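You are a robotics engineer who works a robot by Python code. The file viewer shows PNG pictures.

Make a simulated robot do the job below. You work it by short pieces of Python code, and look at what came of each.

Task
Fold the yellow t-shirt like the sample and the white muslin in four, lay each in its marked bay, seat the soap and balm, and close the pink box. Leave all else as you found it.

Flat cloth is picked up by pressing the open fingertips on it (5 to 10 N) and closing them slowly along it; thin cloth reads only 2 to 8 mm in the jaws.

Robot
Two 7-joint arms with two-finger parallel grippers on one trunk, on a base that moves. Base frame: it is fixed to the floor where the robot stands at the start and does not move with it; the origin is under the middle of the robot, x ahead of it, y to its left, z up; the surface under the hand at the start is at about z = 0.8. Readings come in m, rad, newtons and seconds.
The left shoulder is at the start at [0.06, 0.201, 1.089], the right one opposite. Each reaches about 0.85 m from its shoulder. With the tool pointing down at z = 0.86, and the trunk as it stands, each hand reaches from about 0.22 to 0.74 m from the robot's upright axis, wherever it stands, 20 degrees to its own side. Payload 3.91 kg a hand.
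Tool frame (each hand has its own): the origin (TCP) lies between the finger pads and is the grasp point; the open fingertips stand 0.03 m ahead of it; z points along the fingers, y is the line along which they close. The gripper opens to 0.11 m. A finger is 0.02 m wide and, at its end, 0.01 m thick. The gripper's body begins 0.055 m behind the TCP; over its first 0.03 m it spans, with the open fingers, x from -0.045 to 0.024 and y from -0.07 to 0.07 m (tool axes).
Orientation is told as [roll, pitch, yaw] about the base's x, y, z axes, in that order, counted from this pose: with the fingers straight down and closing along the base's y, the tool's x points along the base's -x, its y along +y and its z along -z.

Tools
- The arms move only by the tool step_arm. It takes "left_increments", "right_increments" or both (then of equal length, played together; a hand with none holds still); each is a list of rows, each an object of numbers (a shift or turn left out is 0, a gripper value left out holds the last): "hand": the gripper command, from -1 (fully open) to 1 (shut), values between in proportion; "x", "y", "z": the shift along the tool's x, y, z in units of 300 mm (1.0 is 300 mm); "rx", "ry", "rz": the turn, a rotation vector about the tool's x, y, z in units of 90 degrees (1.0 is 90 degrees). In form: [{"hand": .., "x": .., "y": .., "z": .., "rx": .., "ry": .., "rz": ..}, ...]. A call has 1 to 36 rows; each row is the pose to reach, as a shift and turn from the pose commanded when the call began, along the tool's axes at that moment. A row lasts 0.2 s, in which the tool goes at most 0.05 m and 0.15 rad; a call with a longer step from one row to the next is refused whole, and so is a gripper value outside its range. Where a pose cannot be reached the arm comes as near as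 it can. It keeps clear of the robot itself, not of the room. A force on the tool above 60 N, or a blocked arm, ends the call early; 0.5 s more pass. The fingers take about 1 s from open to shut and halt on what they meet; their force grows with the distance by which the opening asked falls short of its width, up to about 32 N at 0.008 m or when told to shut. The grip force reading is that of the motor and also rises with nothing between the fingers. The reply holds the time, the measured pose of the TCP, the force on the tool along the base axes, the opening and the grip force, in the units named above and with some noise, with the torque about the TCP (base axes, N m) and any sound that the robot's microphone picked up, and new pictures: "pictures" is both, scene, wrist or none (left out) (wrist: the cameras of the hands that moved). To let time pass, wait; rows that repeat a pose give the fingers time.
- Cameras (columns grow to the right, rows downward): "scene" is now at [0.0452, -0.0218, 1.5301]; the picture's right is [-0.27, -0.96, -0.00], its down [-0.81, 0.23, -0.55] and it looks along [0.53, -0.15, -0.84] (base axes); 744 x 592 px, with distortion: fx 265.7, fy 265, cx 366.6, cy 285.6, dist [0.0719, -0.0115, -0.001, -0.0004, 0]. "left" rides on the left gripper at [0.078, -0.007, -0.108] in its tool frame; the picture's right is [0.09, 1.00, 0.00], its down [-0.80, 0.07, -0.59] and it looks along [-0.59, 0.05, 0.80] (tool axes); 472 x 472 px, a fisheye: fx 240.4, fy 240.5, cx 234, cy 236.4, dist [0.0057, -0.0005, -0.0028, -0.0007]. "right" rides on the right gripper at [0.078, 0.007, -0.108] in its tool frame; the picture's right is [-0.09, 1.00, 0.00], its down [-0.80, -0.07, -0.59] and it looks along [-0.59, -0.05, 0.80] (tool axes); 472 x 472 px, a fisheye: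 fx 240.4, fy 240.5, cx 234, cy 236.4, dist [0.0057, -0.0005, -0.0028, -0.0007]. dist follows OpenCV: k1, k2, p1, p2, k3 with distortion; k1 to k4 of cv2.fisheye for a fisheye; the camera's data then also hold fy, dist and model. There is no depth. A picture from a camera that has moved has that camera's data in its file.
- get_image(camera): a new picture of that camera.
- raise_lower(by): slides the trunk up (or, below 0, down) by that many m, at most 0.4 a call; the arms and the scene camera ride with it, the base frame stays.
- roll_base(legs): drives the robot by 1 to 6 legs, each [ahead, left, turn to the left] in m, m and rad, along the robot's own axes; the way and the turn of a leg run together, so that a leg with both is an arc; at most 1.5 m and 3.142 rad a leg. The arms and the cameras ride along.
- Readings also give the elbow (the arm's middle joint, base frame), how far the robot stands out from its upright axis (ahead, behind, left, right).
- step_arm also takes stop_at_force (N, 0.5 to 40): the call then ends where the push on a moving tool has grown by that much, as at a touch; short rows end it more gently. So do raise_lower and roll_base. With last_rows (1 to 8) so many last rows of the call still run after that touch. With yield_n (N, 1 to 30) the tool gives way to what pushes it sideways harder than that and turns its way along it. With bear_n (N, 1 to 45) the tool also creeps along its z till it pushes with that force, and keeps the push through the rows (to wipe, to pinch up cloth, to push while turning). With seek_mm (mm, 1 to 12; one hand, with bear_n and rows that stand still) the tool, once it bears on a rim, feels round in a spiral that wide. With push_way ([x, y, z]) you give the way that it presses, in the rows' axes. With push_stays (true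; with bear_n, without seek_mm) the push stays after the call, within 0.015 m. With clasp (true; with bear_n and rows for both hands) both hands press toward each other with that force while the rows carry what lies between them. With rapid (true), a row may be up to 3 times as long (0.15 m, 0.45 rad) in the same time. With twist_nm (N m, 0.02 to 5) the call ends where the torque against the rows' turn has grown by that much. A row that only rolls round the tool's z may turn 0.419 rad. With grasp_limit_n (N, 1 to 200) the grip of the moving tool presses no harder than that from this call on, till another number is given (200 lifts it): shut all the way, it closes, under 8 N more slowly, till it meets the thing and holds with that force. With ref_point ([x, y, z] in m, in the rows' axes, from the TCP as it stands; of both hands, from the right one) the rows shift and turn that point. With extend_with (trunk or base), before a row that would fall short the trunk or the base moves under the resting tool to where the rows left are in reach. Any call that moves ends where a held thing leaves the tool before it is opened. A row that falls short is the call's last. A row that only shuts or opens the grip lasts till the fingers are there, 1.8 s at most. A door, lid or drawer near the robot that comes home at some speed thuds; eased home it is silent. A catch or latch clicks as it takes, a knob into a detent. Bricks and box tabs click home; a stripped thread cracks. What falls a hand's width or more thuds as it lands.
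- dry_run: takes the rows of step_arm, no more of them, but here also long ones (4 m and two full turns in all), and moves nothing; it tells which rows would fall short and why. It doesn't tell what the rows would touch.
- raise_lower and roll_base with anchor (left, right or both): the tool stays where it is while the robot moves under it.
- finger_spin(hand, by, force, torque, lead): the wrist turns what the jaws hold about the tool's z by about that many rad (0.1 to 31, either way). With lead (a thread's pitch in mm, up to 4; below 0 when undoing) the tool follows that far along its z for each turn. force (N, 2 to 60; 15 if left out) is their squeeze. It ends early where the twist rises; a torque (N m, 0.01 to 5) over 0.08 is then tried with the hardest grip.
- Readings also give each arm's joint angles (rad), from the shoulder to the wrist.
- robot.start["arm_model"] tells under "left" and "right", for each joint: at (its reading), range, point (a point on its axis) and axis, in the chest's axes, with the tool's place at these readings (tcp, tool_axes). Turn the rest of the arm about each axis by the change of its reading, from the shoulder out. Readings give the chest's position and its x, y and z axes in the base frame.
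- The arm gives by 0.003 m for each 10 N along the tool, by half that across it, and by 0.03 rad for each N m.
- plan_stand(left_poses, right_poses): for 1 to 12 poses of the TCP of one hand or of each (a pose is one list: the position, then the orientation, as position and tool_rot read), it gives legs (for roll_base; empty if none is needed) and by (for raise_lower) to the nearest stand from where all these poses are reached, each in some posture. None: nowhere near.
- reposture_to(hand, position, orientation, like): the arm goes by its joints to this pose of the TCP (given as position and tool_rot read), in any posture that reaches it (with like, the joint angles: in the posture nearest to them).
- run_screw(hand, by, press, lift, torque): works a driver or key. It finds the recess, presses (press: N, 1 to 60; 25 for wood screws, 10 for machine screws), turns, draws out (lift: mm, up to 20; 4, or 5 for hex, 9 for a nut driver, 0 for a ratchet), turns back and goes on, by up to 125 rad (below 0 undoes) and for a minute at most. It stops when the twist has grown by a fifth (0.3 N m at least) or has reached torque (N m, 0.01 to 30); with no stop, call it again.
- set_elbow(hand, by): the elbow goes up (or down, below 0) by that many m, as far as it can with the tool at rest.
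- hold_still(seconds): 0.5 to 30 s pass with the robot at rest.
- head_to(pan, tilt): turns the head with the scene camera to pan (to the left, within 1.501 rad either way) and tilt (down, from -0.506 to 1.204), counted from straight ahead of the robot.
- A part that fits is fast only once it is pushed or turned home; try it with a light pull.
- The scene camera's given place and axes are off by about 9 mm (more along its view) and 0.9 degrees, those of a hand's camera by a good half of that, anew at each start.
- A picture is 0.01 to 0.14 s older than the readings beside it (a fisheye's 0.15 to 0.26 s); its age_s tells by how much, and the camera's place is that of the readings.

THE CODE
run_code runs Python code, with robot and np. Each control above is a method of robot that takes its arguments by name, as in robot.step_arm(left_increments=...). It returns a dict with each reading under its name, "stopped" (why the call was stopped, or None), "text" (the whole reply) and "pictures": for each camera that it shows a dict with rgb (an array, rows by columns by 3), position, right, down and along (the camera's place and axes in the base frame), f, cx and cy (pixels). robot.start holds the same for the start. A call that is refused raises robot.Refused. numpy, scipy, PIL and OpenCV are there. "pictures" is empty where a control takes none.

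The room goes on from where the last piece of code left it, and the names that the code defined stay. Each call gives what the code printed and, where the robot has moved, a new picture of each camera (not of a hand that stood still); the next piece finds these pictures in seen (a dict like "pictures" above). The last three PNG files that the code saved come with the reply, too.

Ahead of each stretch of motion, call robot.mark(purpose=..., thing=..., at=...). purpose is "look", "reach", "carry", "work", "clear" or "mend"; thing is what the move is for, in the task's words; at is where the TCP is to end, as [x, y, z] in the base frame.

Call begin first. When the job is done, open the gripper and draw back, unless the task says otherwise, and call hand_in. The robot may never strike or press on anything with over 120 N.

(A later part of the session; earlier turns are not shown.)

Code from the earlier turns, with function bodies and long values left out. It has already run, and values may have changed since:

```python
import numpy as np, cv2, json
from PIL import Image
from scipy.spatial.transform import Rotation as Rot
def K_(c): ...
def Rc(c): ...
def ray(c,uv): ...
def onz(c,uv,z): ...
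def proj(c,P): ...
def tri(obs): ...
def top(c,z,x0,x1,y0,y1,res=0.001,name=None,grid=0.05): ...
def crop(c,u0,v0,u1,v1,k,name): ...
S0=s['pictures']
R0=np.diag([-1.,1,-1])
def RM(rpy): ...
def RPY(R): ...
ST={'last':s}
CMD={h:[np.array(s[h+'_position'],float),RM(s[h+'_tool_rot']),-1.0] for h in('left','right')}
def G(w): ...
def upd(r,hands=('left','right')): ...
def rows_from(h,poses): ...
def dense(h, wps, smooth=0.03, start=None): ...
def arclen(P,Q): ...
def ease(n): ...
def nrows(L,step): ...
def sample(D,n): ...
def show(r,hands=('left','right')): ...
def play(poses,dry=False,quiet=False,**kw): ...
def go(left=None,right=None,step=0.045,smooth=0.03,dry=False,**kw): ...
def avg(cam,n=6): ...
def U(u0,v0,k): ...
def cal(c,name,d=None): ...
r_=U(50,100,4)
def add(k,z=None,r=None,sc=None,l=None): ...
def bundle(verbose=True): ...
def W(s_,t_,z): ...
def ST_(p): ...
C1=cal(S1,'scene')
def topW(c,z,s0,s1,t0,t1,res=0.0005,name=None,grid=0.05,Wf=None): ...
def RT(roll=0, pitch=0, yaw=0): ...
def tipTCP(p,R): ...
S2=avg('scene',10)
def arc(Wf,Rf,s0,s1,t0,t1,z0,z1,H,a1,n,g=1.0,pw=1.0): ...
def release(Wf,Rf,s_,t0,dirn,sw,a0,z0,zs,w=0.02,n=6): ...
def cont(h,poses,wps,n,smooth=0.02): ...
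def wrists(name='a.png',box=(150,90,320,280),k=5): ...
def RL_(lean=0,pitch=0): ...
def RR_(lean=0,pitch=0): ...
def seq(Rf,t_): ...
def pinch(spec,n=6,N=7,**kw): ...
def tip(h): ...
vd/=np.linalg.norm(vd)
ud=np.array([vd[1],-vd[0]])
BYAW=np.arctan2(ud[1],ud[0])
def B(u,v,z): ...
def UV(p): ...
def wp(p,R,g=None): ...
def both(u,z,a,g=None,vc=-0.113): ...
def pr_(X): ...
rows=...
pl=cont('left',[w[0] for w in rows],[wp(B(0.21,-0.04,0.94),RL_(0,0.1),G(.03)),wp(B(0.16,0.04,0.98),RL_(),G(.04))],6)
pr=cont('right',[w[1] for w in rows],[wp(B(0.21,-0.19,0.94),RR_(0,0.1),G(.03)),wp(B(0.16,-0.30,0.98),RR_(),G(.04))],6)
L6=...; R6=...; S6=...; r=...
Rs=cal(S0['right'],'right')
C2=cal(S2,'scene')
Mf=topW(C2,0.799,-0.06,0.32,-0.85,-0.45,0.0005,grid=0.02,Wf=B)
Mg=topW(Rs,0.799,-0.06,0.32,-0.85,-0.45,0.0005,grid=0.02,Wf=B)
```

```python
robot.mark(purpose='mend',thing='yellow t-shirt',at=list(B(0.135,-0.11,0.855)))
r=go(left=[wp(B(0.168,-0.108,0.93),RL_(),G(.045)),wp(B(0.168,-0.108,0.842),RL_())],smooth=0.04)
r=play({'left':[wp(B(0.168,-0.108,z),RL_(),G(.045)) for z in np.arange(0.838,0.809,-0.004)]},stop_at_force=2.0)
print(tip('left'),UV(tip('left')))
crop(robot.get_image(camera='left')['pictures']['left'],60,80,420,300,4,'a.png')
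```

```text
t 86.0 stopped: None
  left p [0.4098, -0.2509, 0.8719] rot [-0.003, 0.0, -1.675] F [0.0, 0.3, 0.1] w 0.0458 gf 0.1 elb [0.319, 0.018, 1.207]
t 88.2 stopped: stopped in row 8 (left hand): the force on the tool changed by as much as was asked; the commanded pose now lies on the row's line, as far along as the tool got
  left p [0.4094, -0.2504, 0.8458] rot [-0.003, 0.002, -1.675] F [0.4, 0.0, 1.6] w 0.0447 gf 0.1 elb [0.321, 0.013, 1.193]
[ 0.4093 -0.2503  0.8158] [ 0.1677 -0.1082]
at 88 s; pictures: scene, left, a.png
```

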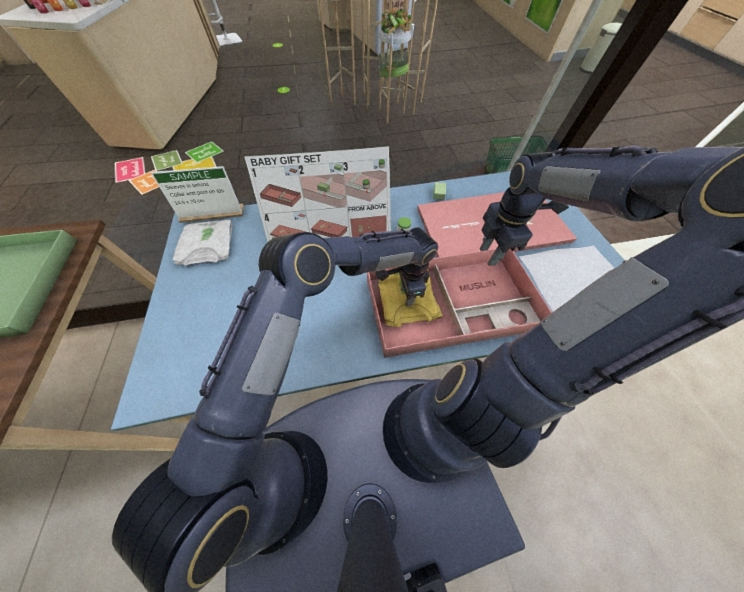

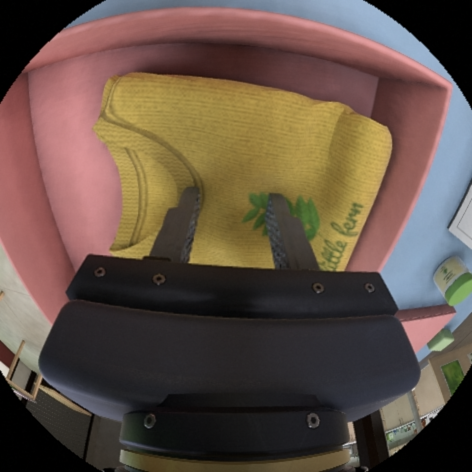

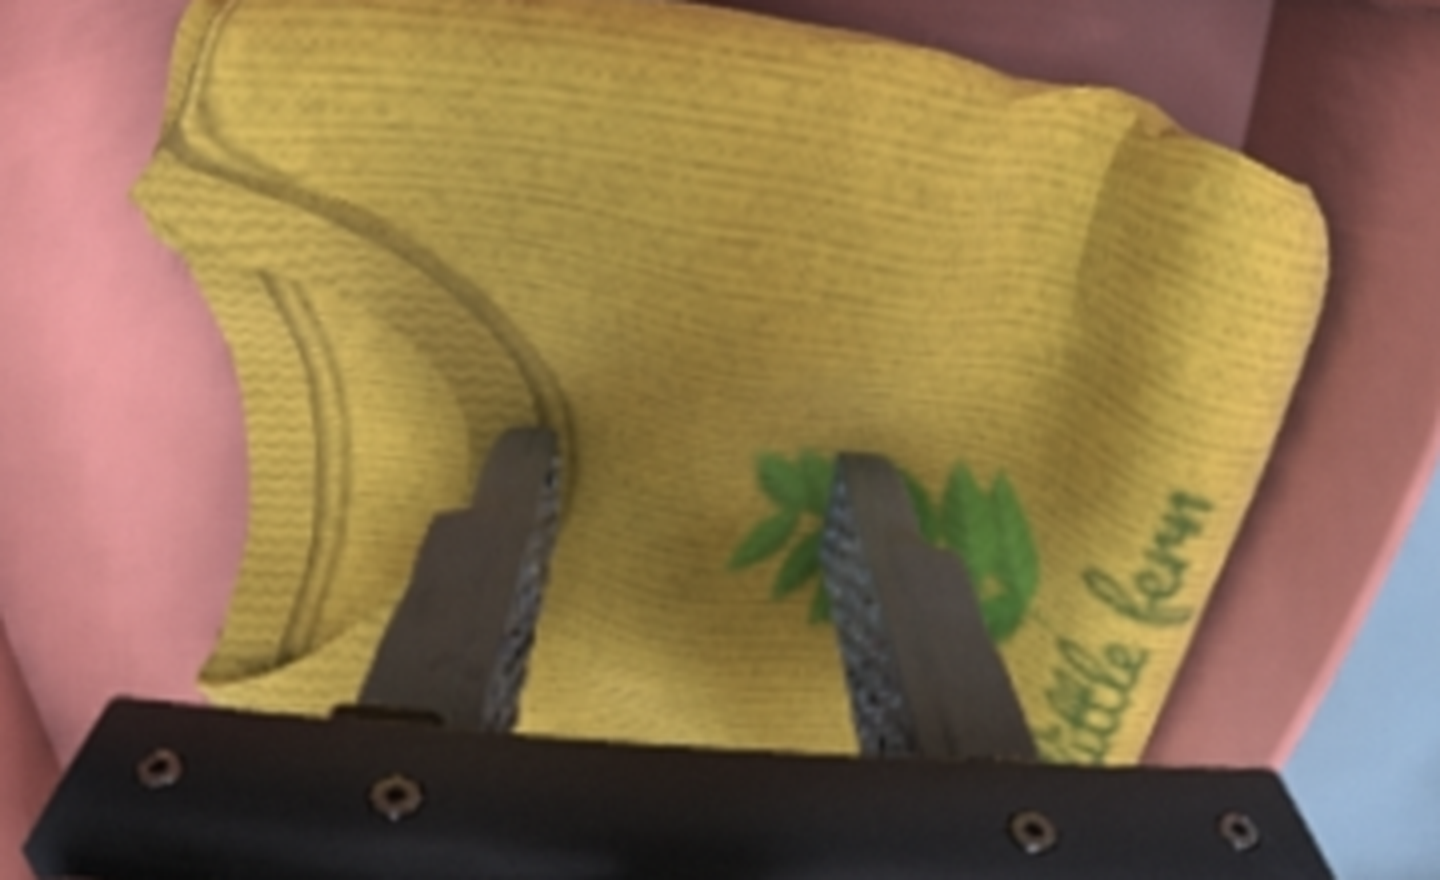

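```python
p0=CMD['left'][0].copy();U3=np.r_[ud,0];V3=np.r_[vd,0]
r=play({'left':[(p0-U3*d,CMD['left'][1],G(.045)) for d in(0.004,0.011,0.018,0.025,0.030,0.032)]})
crop(robot.get_image(camera='left')['pictures']['left'],60,60,420,300,4,'a.png')
```

```text
t 89.7 stopped: None
  left p [0.3781, -0.247, 0.8458] rot [-0.002, 0.002, -1.675] F [1.4, 0.3, 1.3] w 0.0448 gf 0.5 elb [0.314, 0.014, 1.209]
at 90 s; pictures: scene, left, a.png
```

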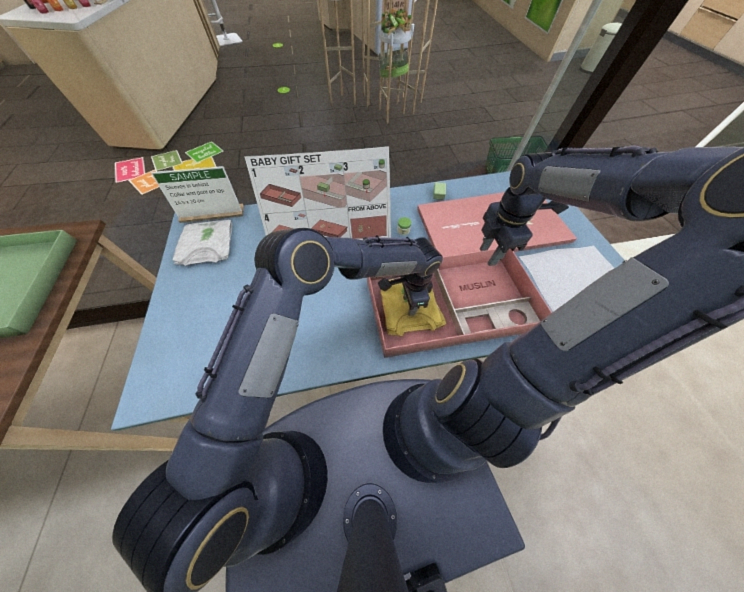

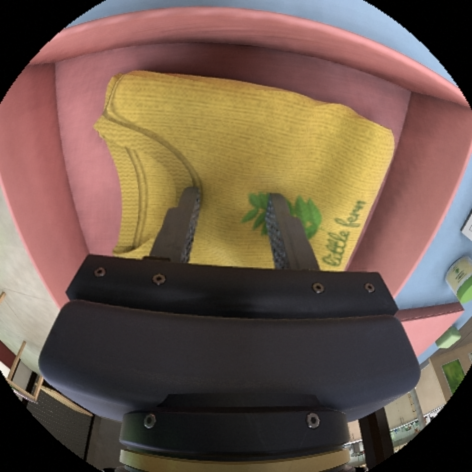

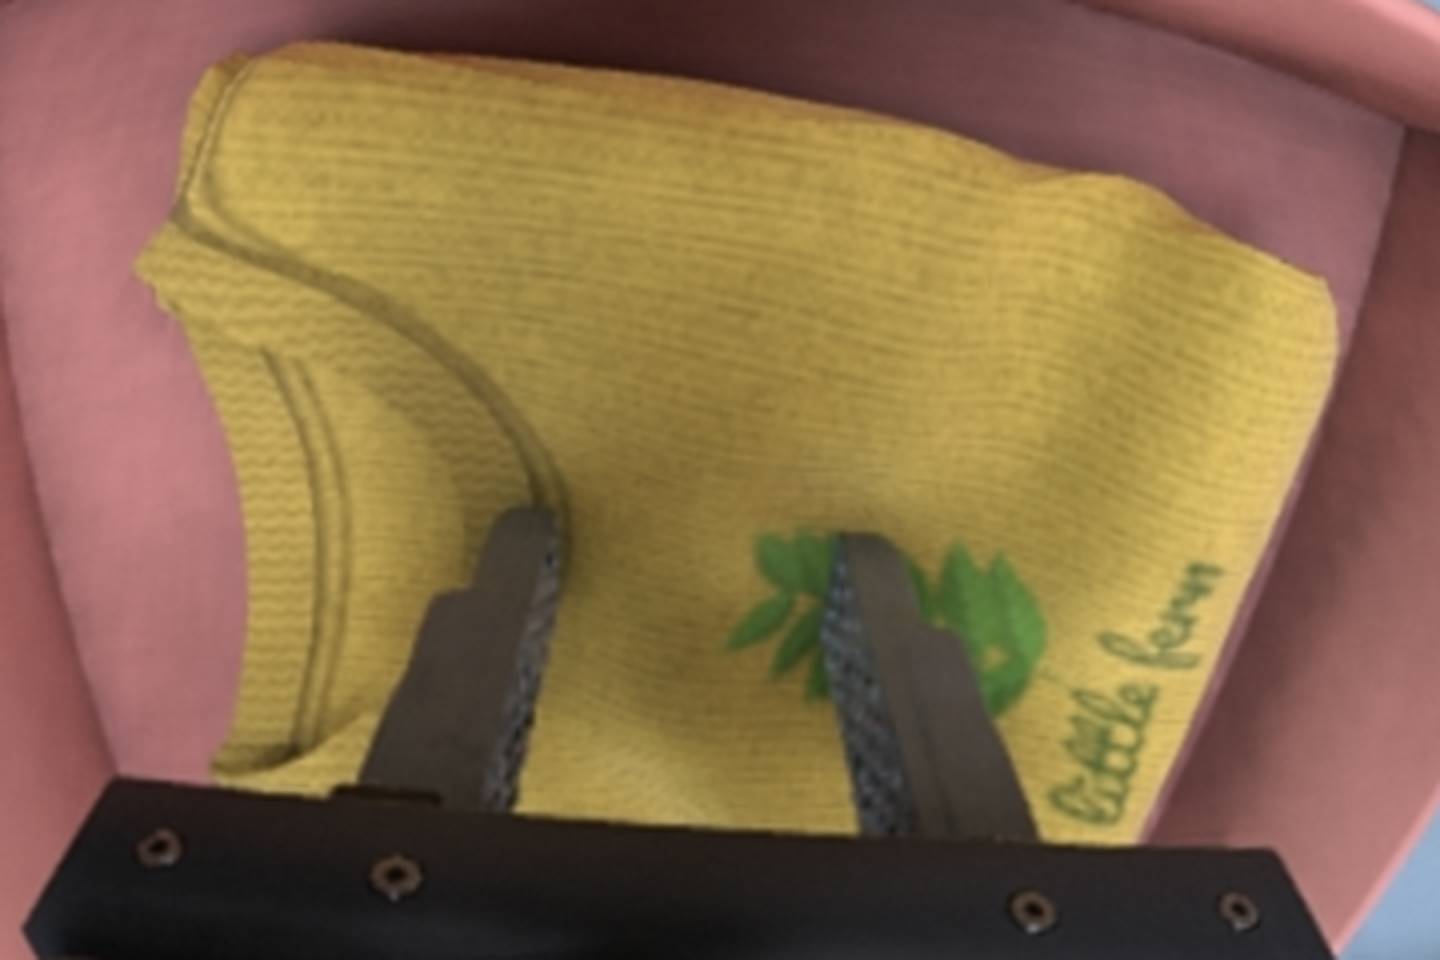

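```python
robot.mark(purpose='clear',thing='yellow t-shirt',at=[0.396,-0.10,1.0])
RLb=RM([0,0,-np.pi/2]);RRb=RM([0,0,np.pi/2])
r=go(left=[(CMD['left'][0]+[0,0,0.10],None,None),([0.396,-0.10,1.0],RLb,G(.04))],right=[([0.396,-0.31,1.0],RRb,G(.04))],smooth=0.04)
S7=avg('scene',10);L7=avg('left',4);R7=avg('right',4)
ims=[topW(cal(c_,n_),0.822,-0.02,0.28,-0.25,0.02,0.0005,grid=0.02,Wf=B) for c_,n_ in((L7,'left'),(R7,'right'),(S7,'scene'))]
Image.fromarray(np.hstack(ims)).save('a.png')
topW(cal(S7,'scene'),0.815,0.40,0.65,0.11,0.36,0.0005,'b.png',grid=0.02);
```

```text
t 91.9 stopped: None
  left p [0.3969, -0.0992, 0.9988] rot [-0.003, -0.002, -1.571] F [0.3, 0.1, 0.0] w 0.0417 gf 0.1 elb [0.2909, 0.165, 1.333]
  right p [0.3951, -0.3095, 0.9984] rot [0.007, 0.01, 1.566] F [-0.1, -0.4, -0.2] w 0.0385 gf 0.1 elb [0.141, -0.364, 1.373]
at 92 s; pictures: scene, right, left, a.png, b.png
```

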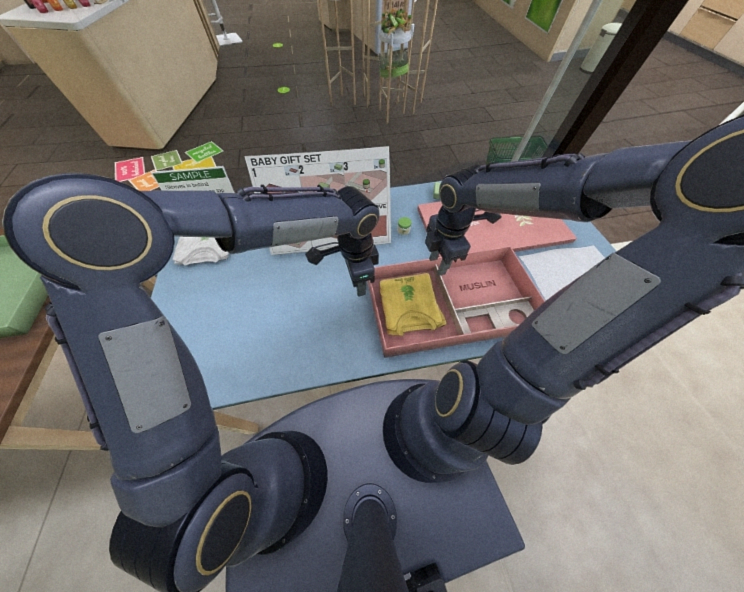

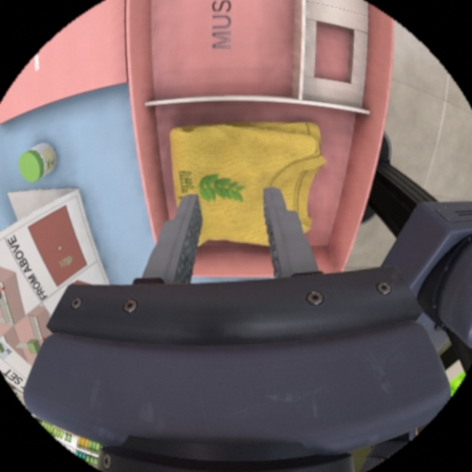

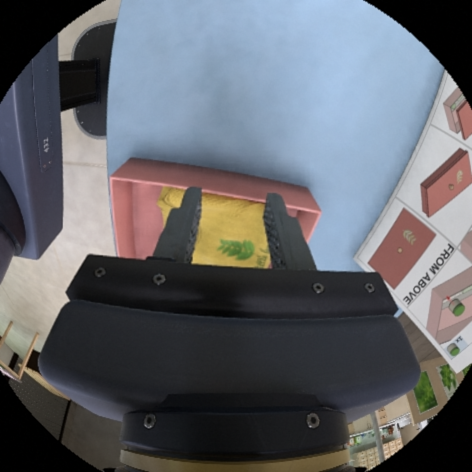

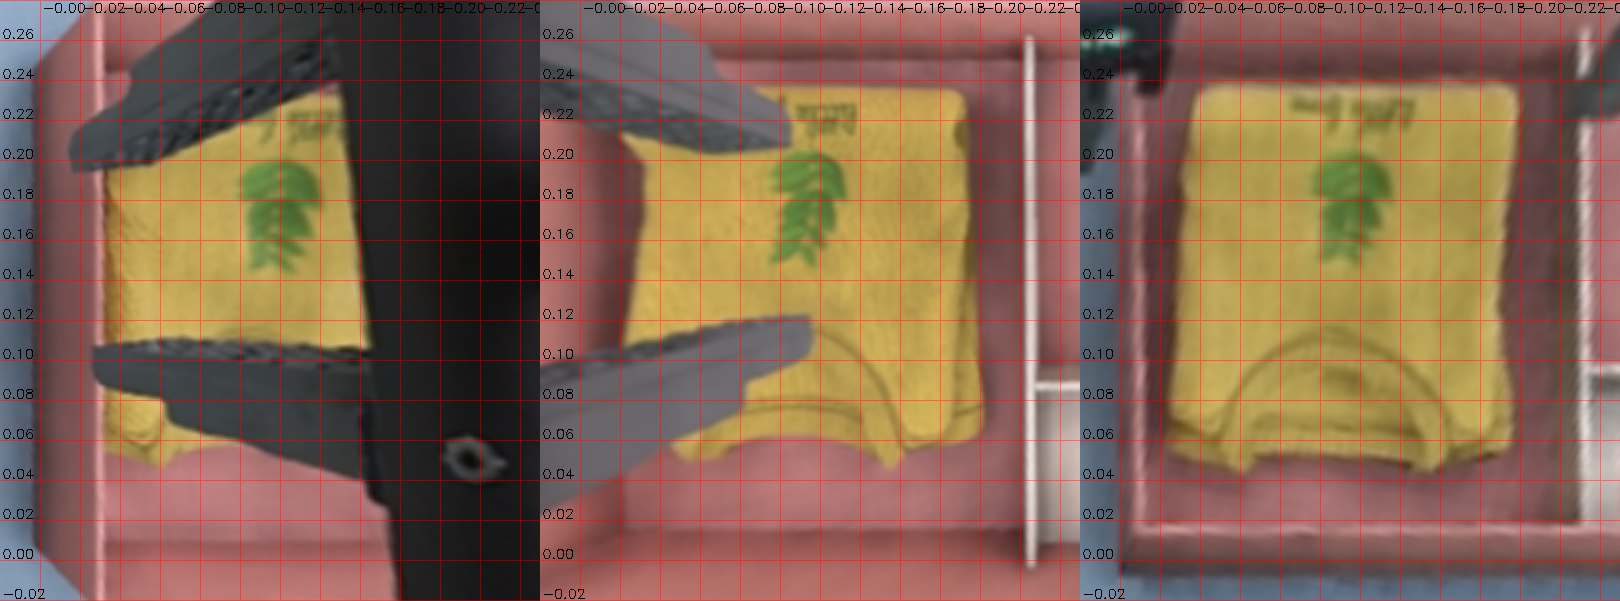

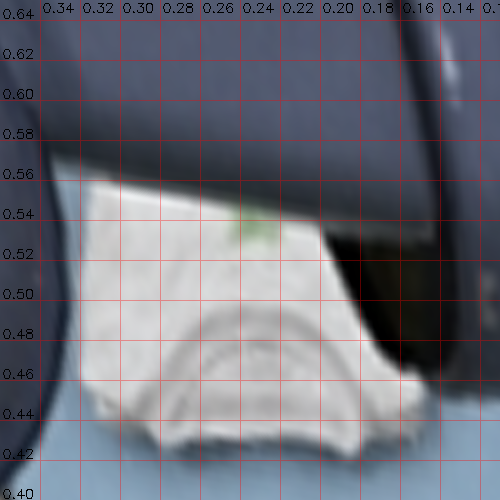

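```python
def leg_to(xy,hd):
    x,y,h=ST['last']['robot x, y, heading'];d=np.array(xy)-[x,y];th=hd-h
    d=np.array([[np.cos(h),np.sin(h)],[-np.sin(h),np.cos(h)]])@d
    if abs(th)>1e-4:
        Vm=np.array([[np.sin(th),-(1-np.cos(th))],[1-np.cos(th),np.sin(th)]])/th;d=np.linalg.solve(Vm,d)
    return [float(d[0]),float(d[1]),float(th)]
tg=B(-0.266,-0.45,0)[:2];lg=leg_to(tg,BYAW);print(tg,lg)
robot.mark(purpose='reach',thing='white muslin',at=list(B(0.13,-0.55,1.0)))
r=robot.roll_base(legs=[lg]);upd(r);print(r['text'])
```

```text
[-0.0586 -0.5435] [-0.030111998709866042, -0.5476435063428151, -0.10969846647406371]
time_s: 95.0
left_position: [0.3285, -0.6715, 0.9992]
left_tool_rot: [-0.004, 0.0, -1.669]
left_ft_force: [0.3, 0.1, 0.2]
left_ft_torque: [-0.01, 0.04, -0.01]
left_gripper_width: 0.0417
left_gripper_force: 0.0
left_joint angles: [-0.473, 0.873, 0.436, 1.55, -0.632, 1.14, -0.382]
left_elbow: [0.249, -0.399, 1.333]
right_position: [0.3063, -0.8806, 0.999]
right_tool_rot: [0.007, 0.009, 1.466]
right_ft_force: [-0.2, 0.2, 0.0]
right_ft_torque: [-0.01, -0.02, 0.0]
right_gripper_width: 0.0385
right_gripper_force: 0.1
right_joint angles: [0.595, 0.295, 0.496, 1.934, -0.602, 0.998, -1.339]
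right_elbow: [0.048, -0.91, 1.373]
trunk travel left (down, up): [-0.532, 0.058]
robot x, y, heading: [-0.0549, -0.5361, -0.098]
stands out: [0.45, 0.29, 0.3, 0.43]
chest position: [-0.0556, -0.5343, 1.0904]
chest axes: [[0.9951, -0.0993, -0.0009], [0.0993, 0.9951, 0.0002], [0.0009, -0.0003, 1.0]]
head pan, tilt: [-0.274, 0.993]
at 95 s; pictures: scene, right, left
```

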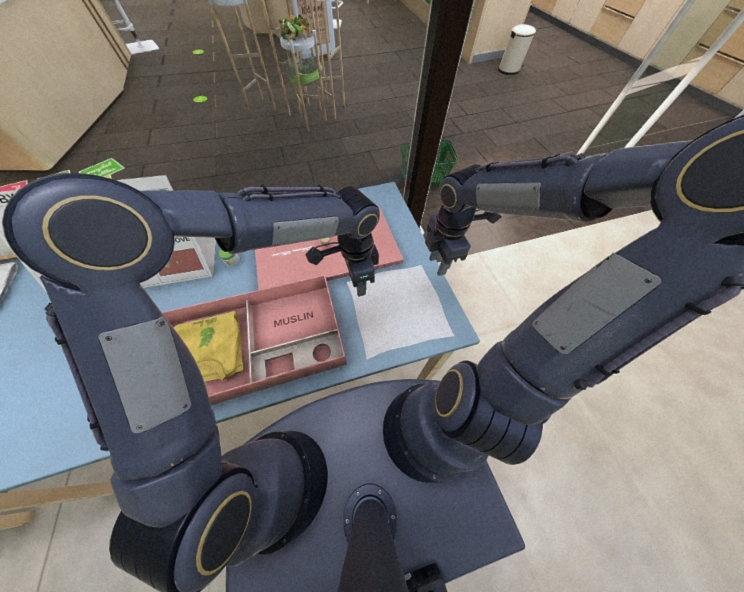

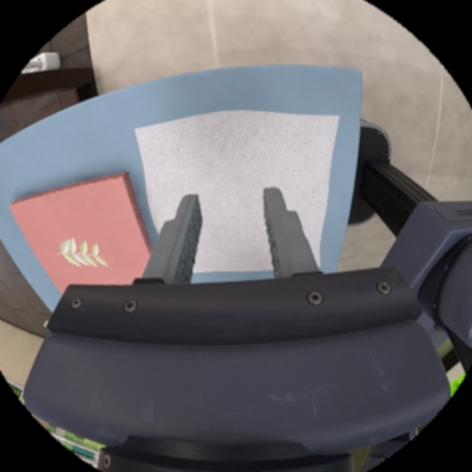

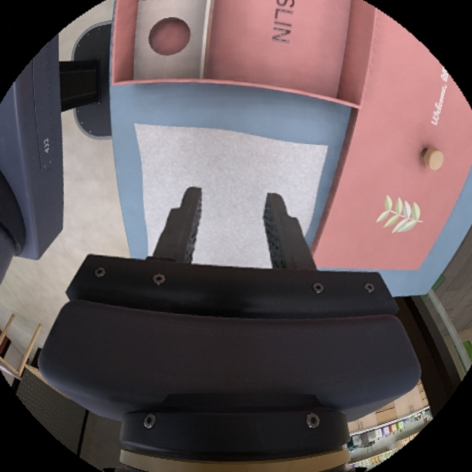

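```python
S8=avg('scene',8);L8=avg('left',4);R8=avg('right',4)
ims=[topW(cal(c_,n_),0.800,-0.06,0.32,-0.85,-0.43,0.0007,grid=0.02,Wf=B) for c_,n_ in((L8,'left'),(R8,'right'),(S8,'scene'))]
Image.fromarray(np.hstack(ims)).save('a.png')
crop(L8,100,0,472,280,4,'b.png');crop(R8,0,50,380,300,4,'c.png')
```

```text
at 95 s; pictures: a.png, b.png, c.png
```

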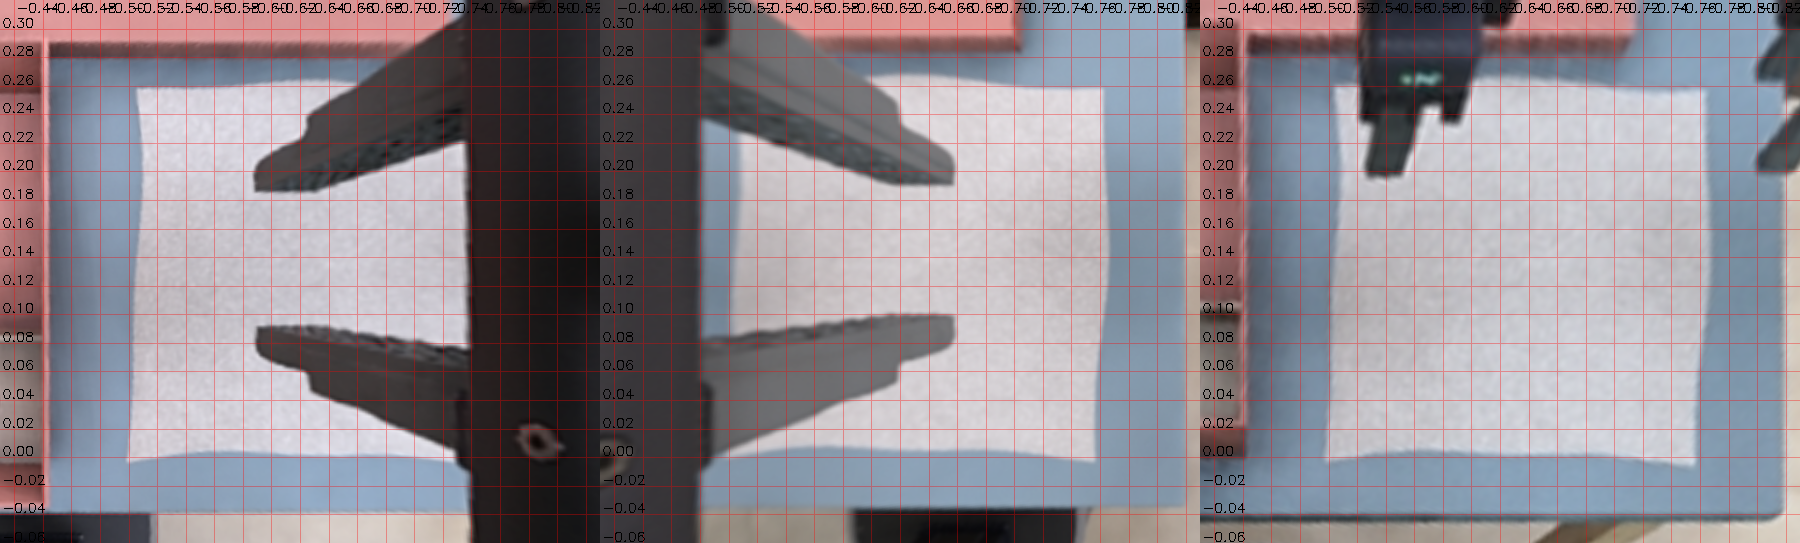

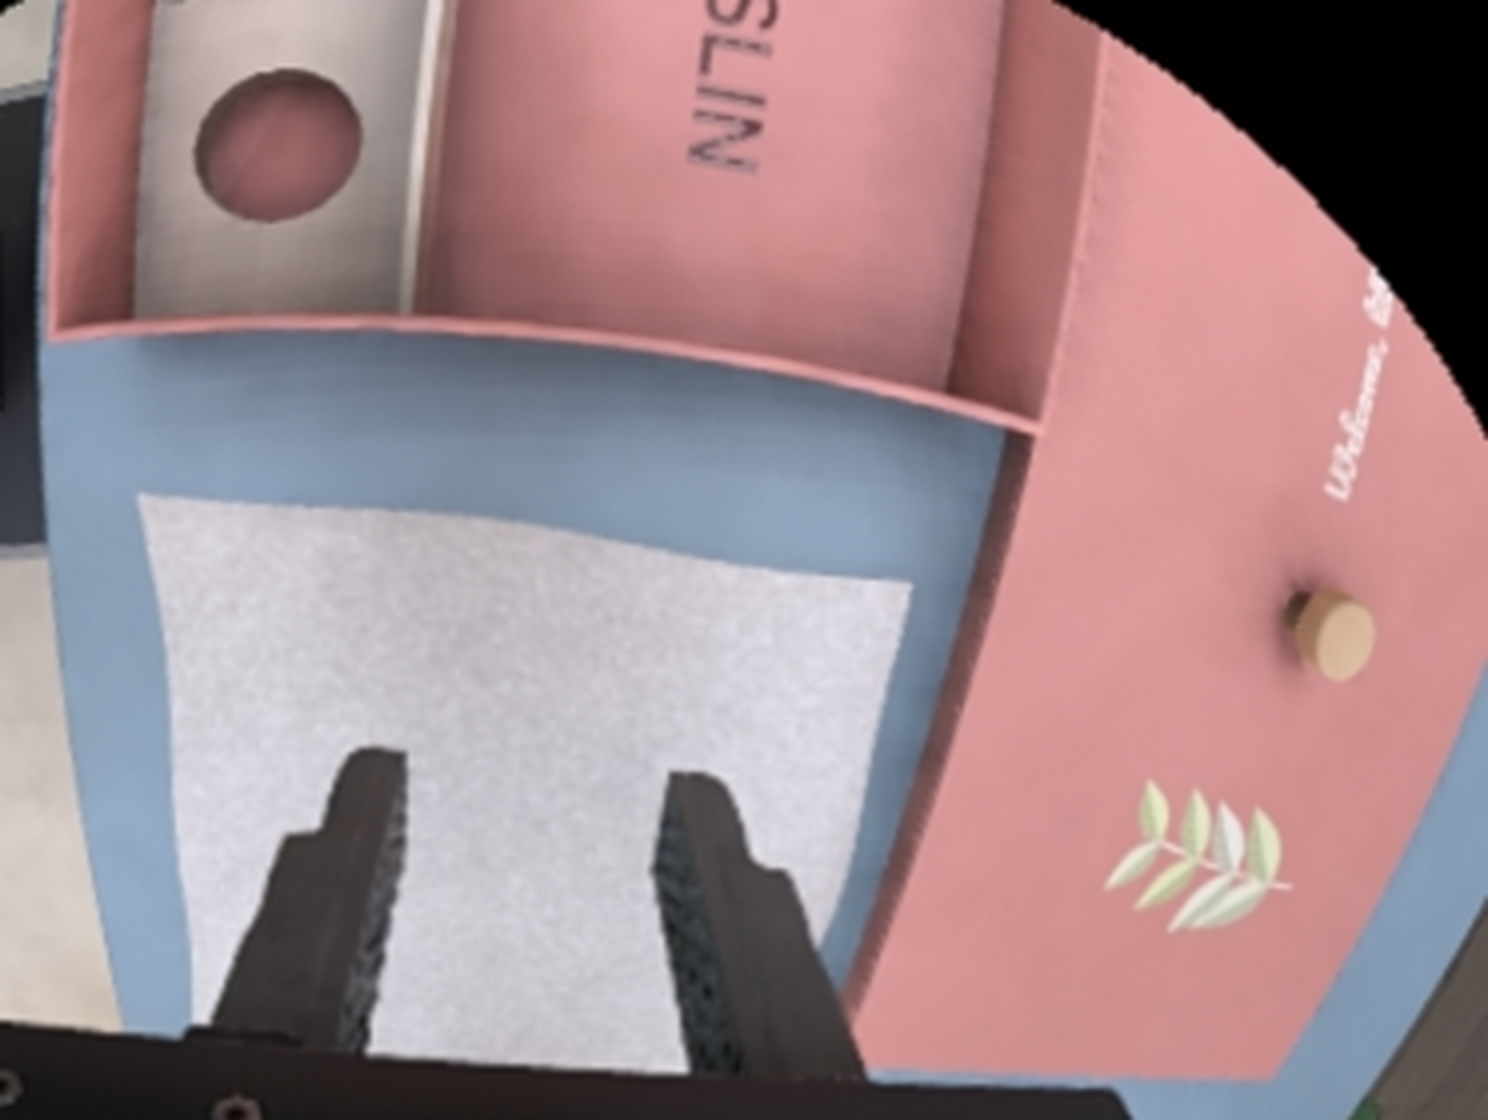

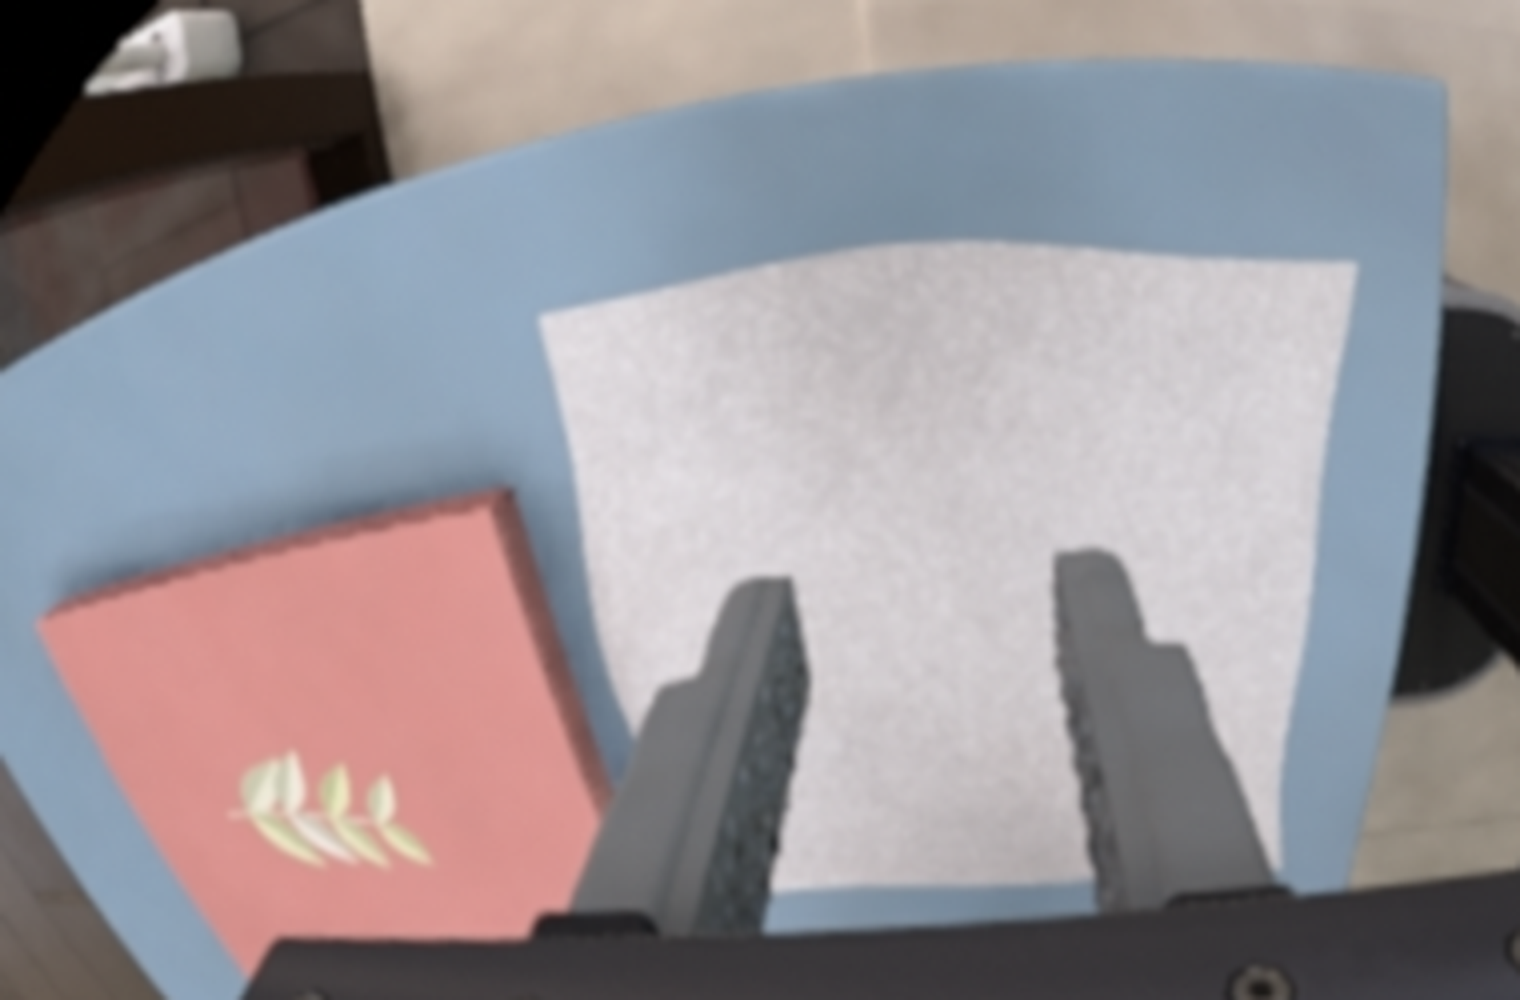

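```python
def RB(roll=0,pitch=0,yaw=0): return Rot.from_euler('z',BYAW).as_matrix()@Rot.from_euler('xy',[roll,pitch]).as_matrix()@Rot.from_euler('z',yaw).as_matrix()@R0
ML=lambda a=0:RB(0,a,-np.pi/2);MR=lambda a=0:RB(0,a,np.pi/2)
robot.mark(purpose='reach',thing='white muslin',at=list(B(0.1295,-0.543,0.831)))
r=go(left=[(B(0.1295,-0.543,0.838),ML(),G(.04))],right=[(B(0.129,-0.766,0.838),MR(),G(.04))],quiet=True)
zs=(0.834,0.8325,0.8325,0.8325,0.8325)
r=play({'left':[(B(0.1295,-0.543,z),ML(),G(.04)) for z in zs],'right':[(B(0.129,-0.766,z),MR(),G(.04)) for z in zs]},bear_n=7)
robot.mark(purpose='work',thing='white muslin',at=list(B(0.1295,-0.543,0.831)))
r=pinch({'left':(0.04,np.zeros(3)),'right':(0.04,np.zeros(3))},n=6,N=7)
L3,R3=wrists(box=(100,90,370,290),k=3)
for h in CMD: print(h,UV(tip(h)),tip(h)[2])
```

```text
t 98.6 stopped: None
  left p [0.3248, -0.6791, 0.8313] rot [0.002, -0.002, -1.679] F [-0.3, -0.2, 6.6] w 0.0396 gf 0.2 elb [0.289, -0.462, 1.257]
  right p [0.3, -0.9011, 0.8312] rot [0.0, 0.005, 1.466] F [-1.0, -0.6, 7.6] w 0.0385 gf 0.1 elb [0.139, -0.956, 1.296]
t 107.0 stopped: None
  left p [0.3253, -0.6792, 0.8313] rot [0.002, -0.002, -1.677] F [-0.3, -0.4, 6.1] w 0.002 gf 31.7 elb [0.289, -0.462, 1.257]
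  right p [0.3, -0.9008, 0.8312] rot [0.0, 0.005, 1.463] F [-0.5, -0.3, 7.0] w 0.0039 gf 4.6 elb [0.14, -0.956, 1.297]
left [ 0.1303 -0.5437] 0.8013001199998401
right [ 0.1289 -0.7668] 0.8012003749992188
at 107 s; pictures: scene, right, left, a.png
```

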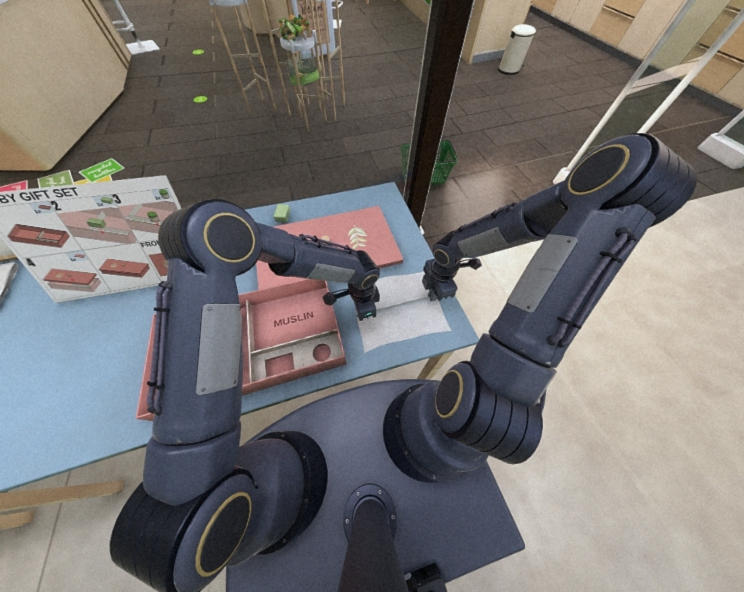

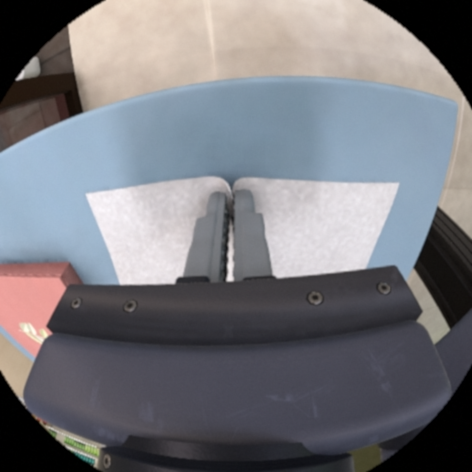

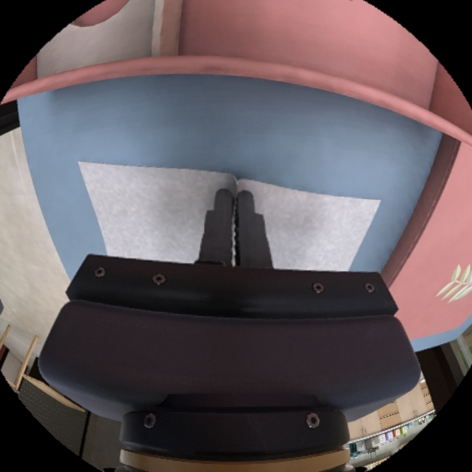

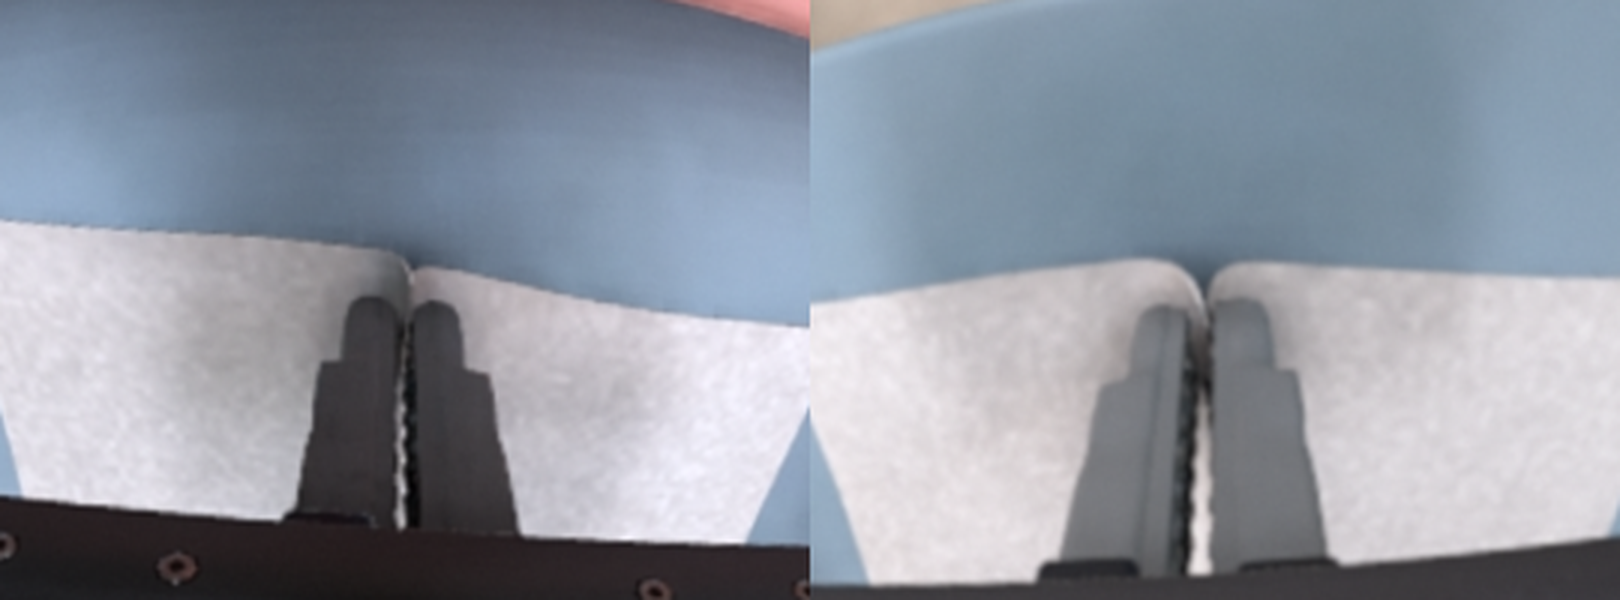

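```python
ims=[topW(cal(c_,n_),0.800,-0.02,0.28,-0.82,-0.49,0.0005,grid=0.02,Wf=B) for c_,n_ in((L3,'left'),(R3,'right'))]
Image.fromarray(np.hstack(ims)).save('b.png')
def bothM(u,z,a,g=None): return wp(B(u,-0.543,z),ML(a),g),wp(B(u,-0.768,z),MR(a),g)
ws=[bothM(*x) for x in((0.125,0.87,0.05),(0.10,0.932,0.2))]
robot.mark(purpose='work',thing='white muslin',at=list(ws[-1][0][0]))
r=go(left=[w[0] for w in ws],right=[w[1] for w in ws],step=0.02)
L3,R3=wrists(box=(100,60,370,290),k=3)
crop(avg('scene',4),330,240,490,370,8,'c.png')
```

```text
t 109.2 stopped: None
  left p [0.3011, -0.6757, 0.9591] rot [-0.202, -0.002, -1.679] F [-0.1, -1.9, 0.0] w 0.002 gf 32.1 elb [0.274, -0.411, 1.304]
  right p [0.2768, -0.8999, 0.9591] rot [0.201, -0.007, 1.463] F [-0.1, 1.6, 0.2] w 0.002 gf 31.8 elb [0.074, -0.928, 1.354]
at 111 s; pictures: scene, right, left, b.png, a.png, c.png
```

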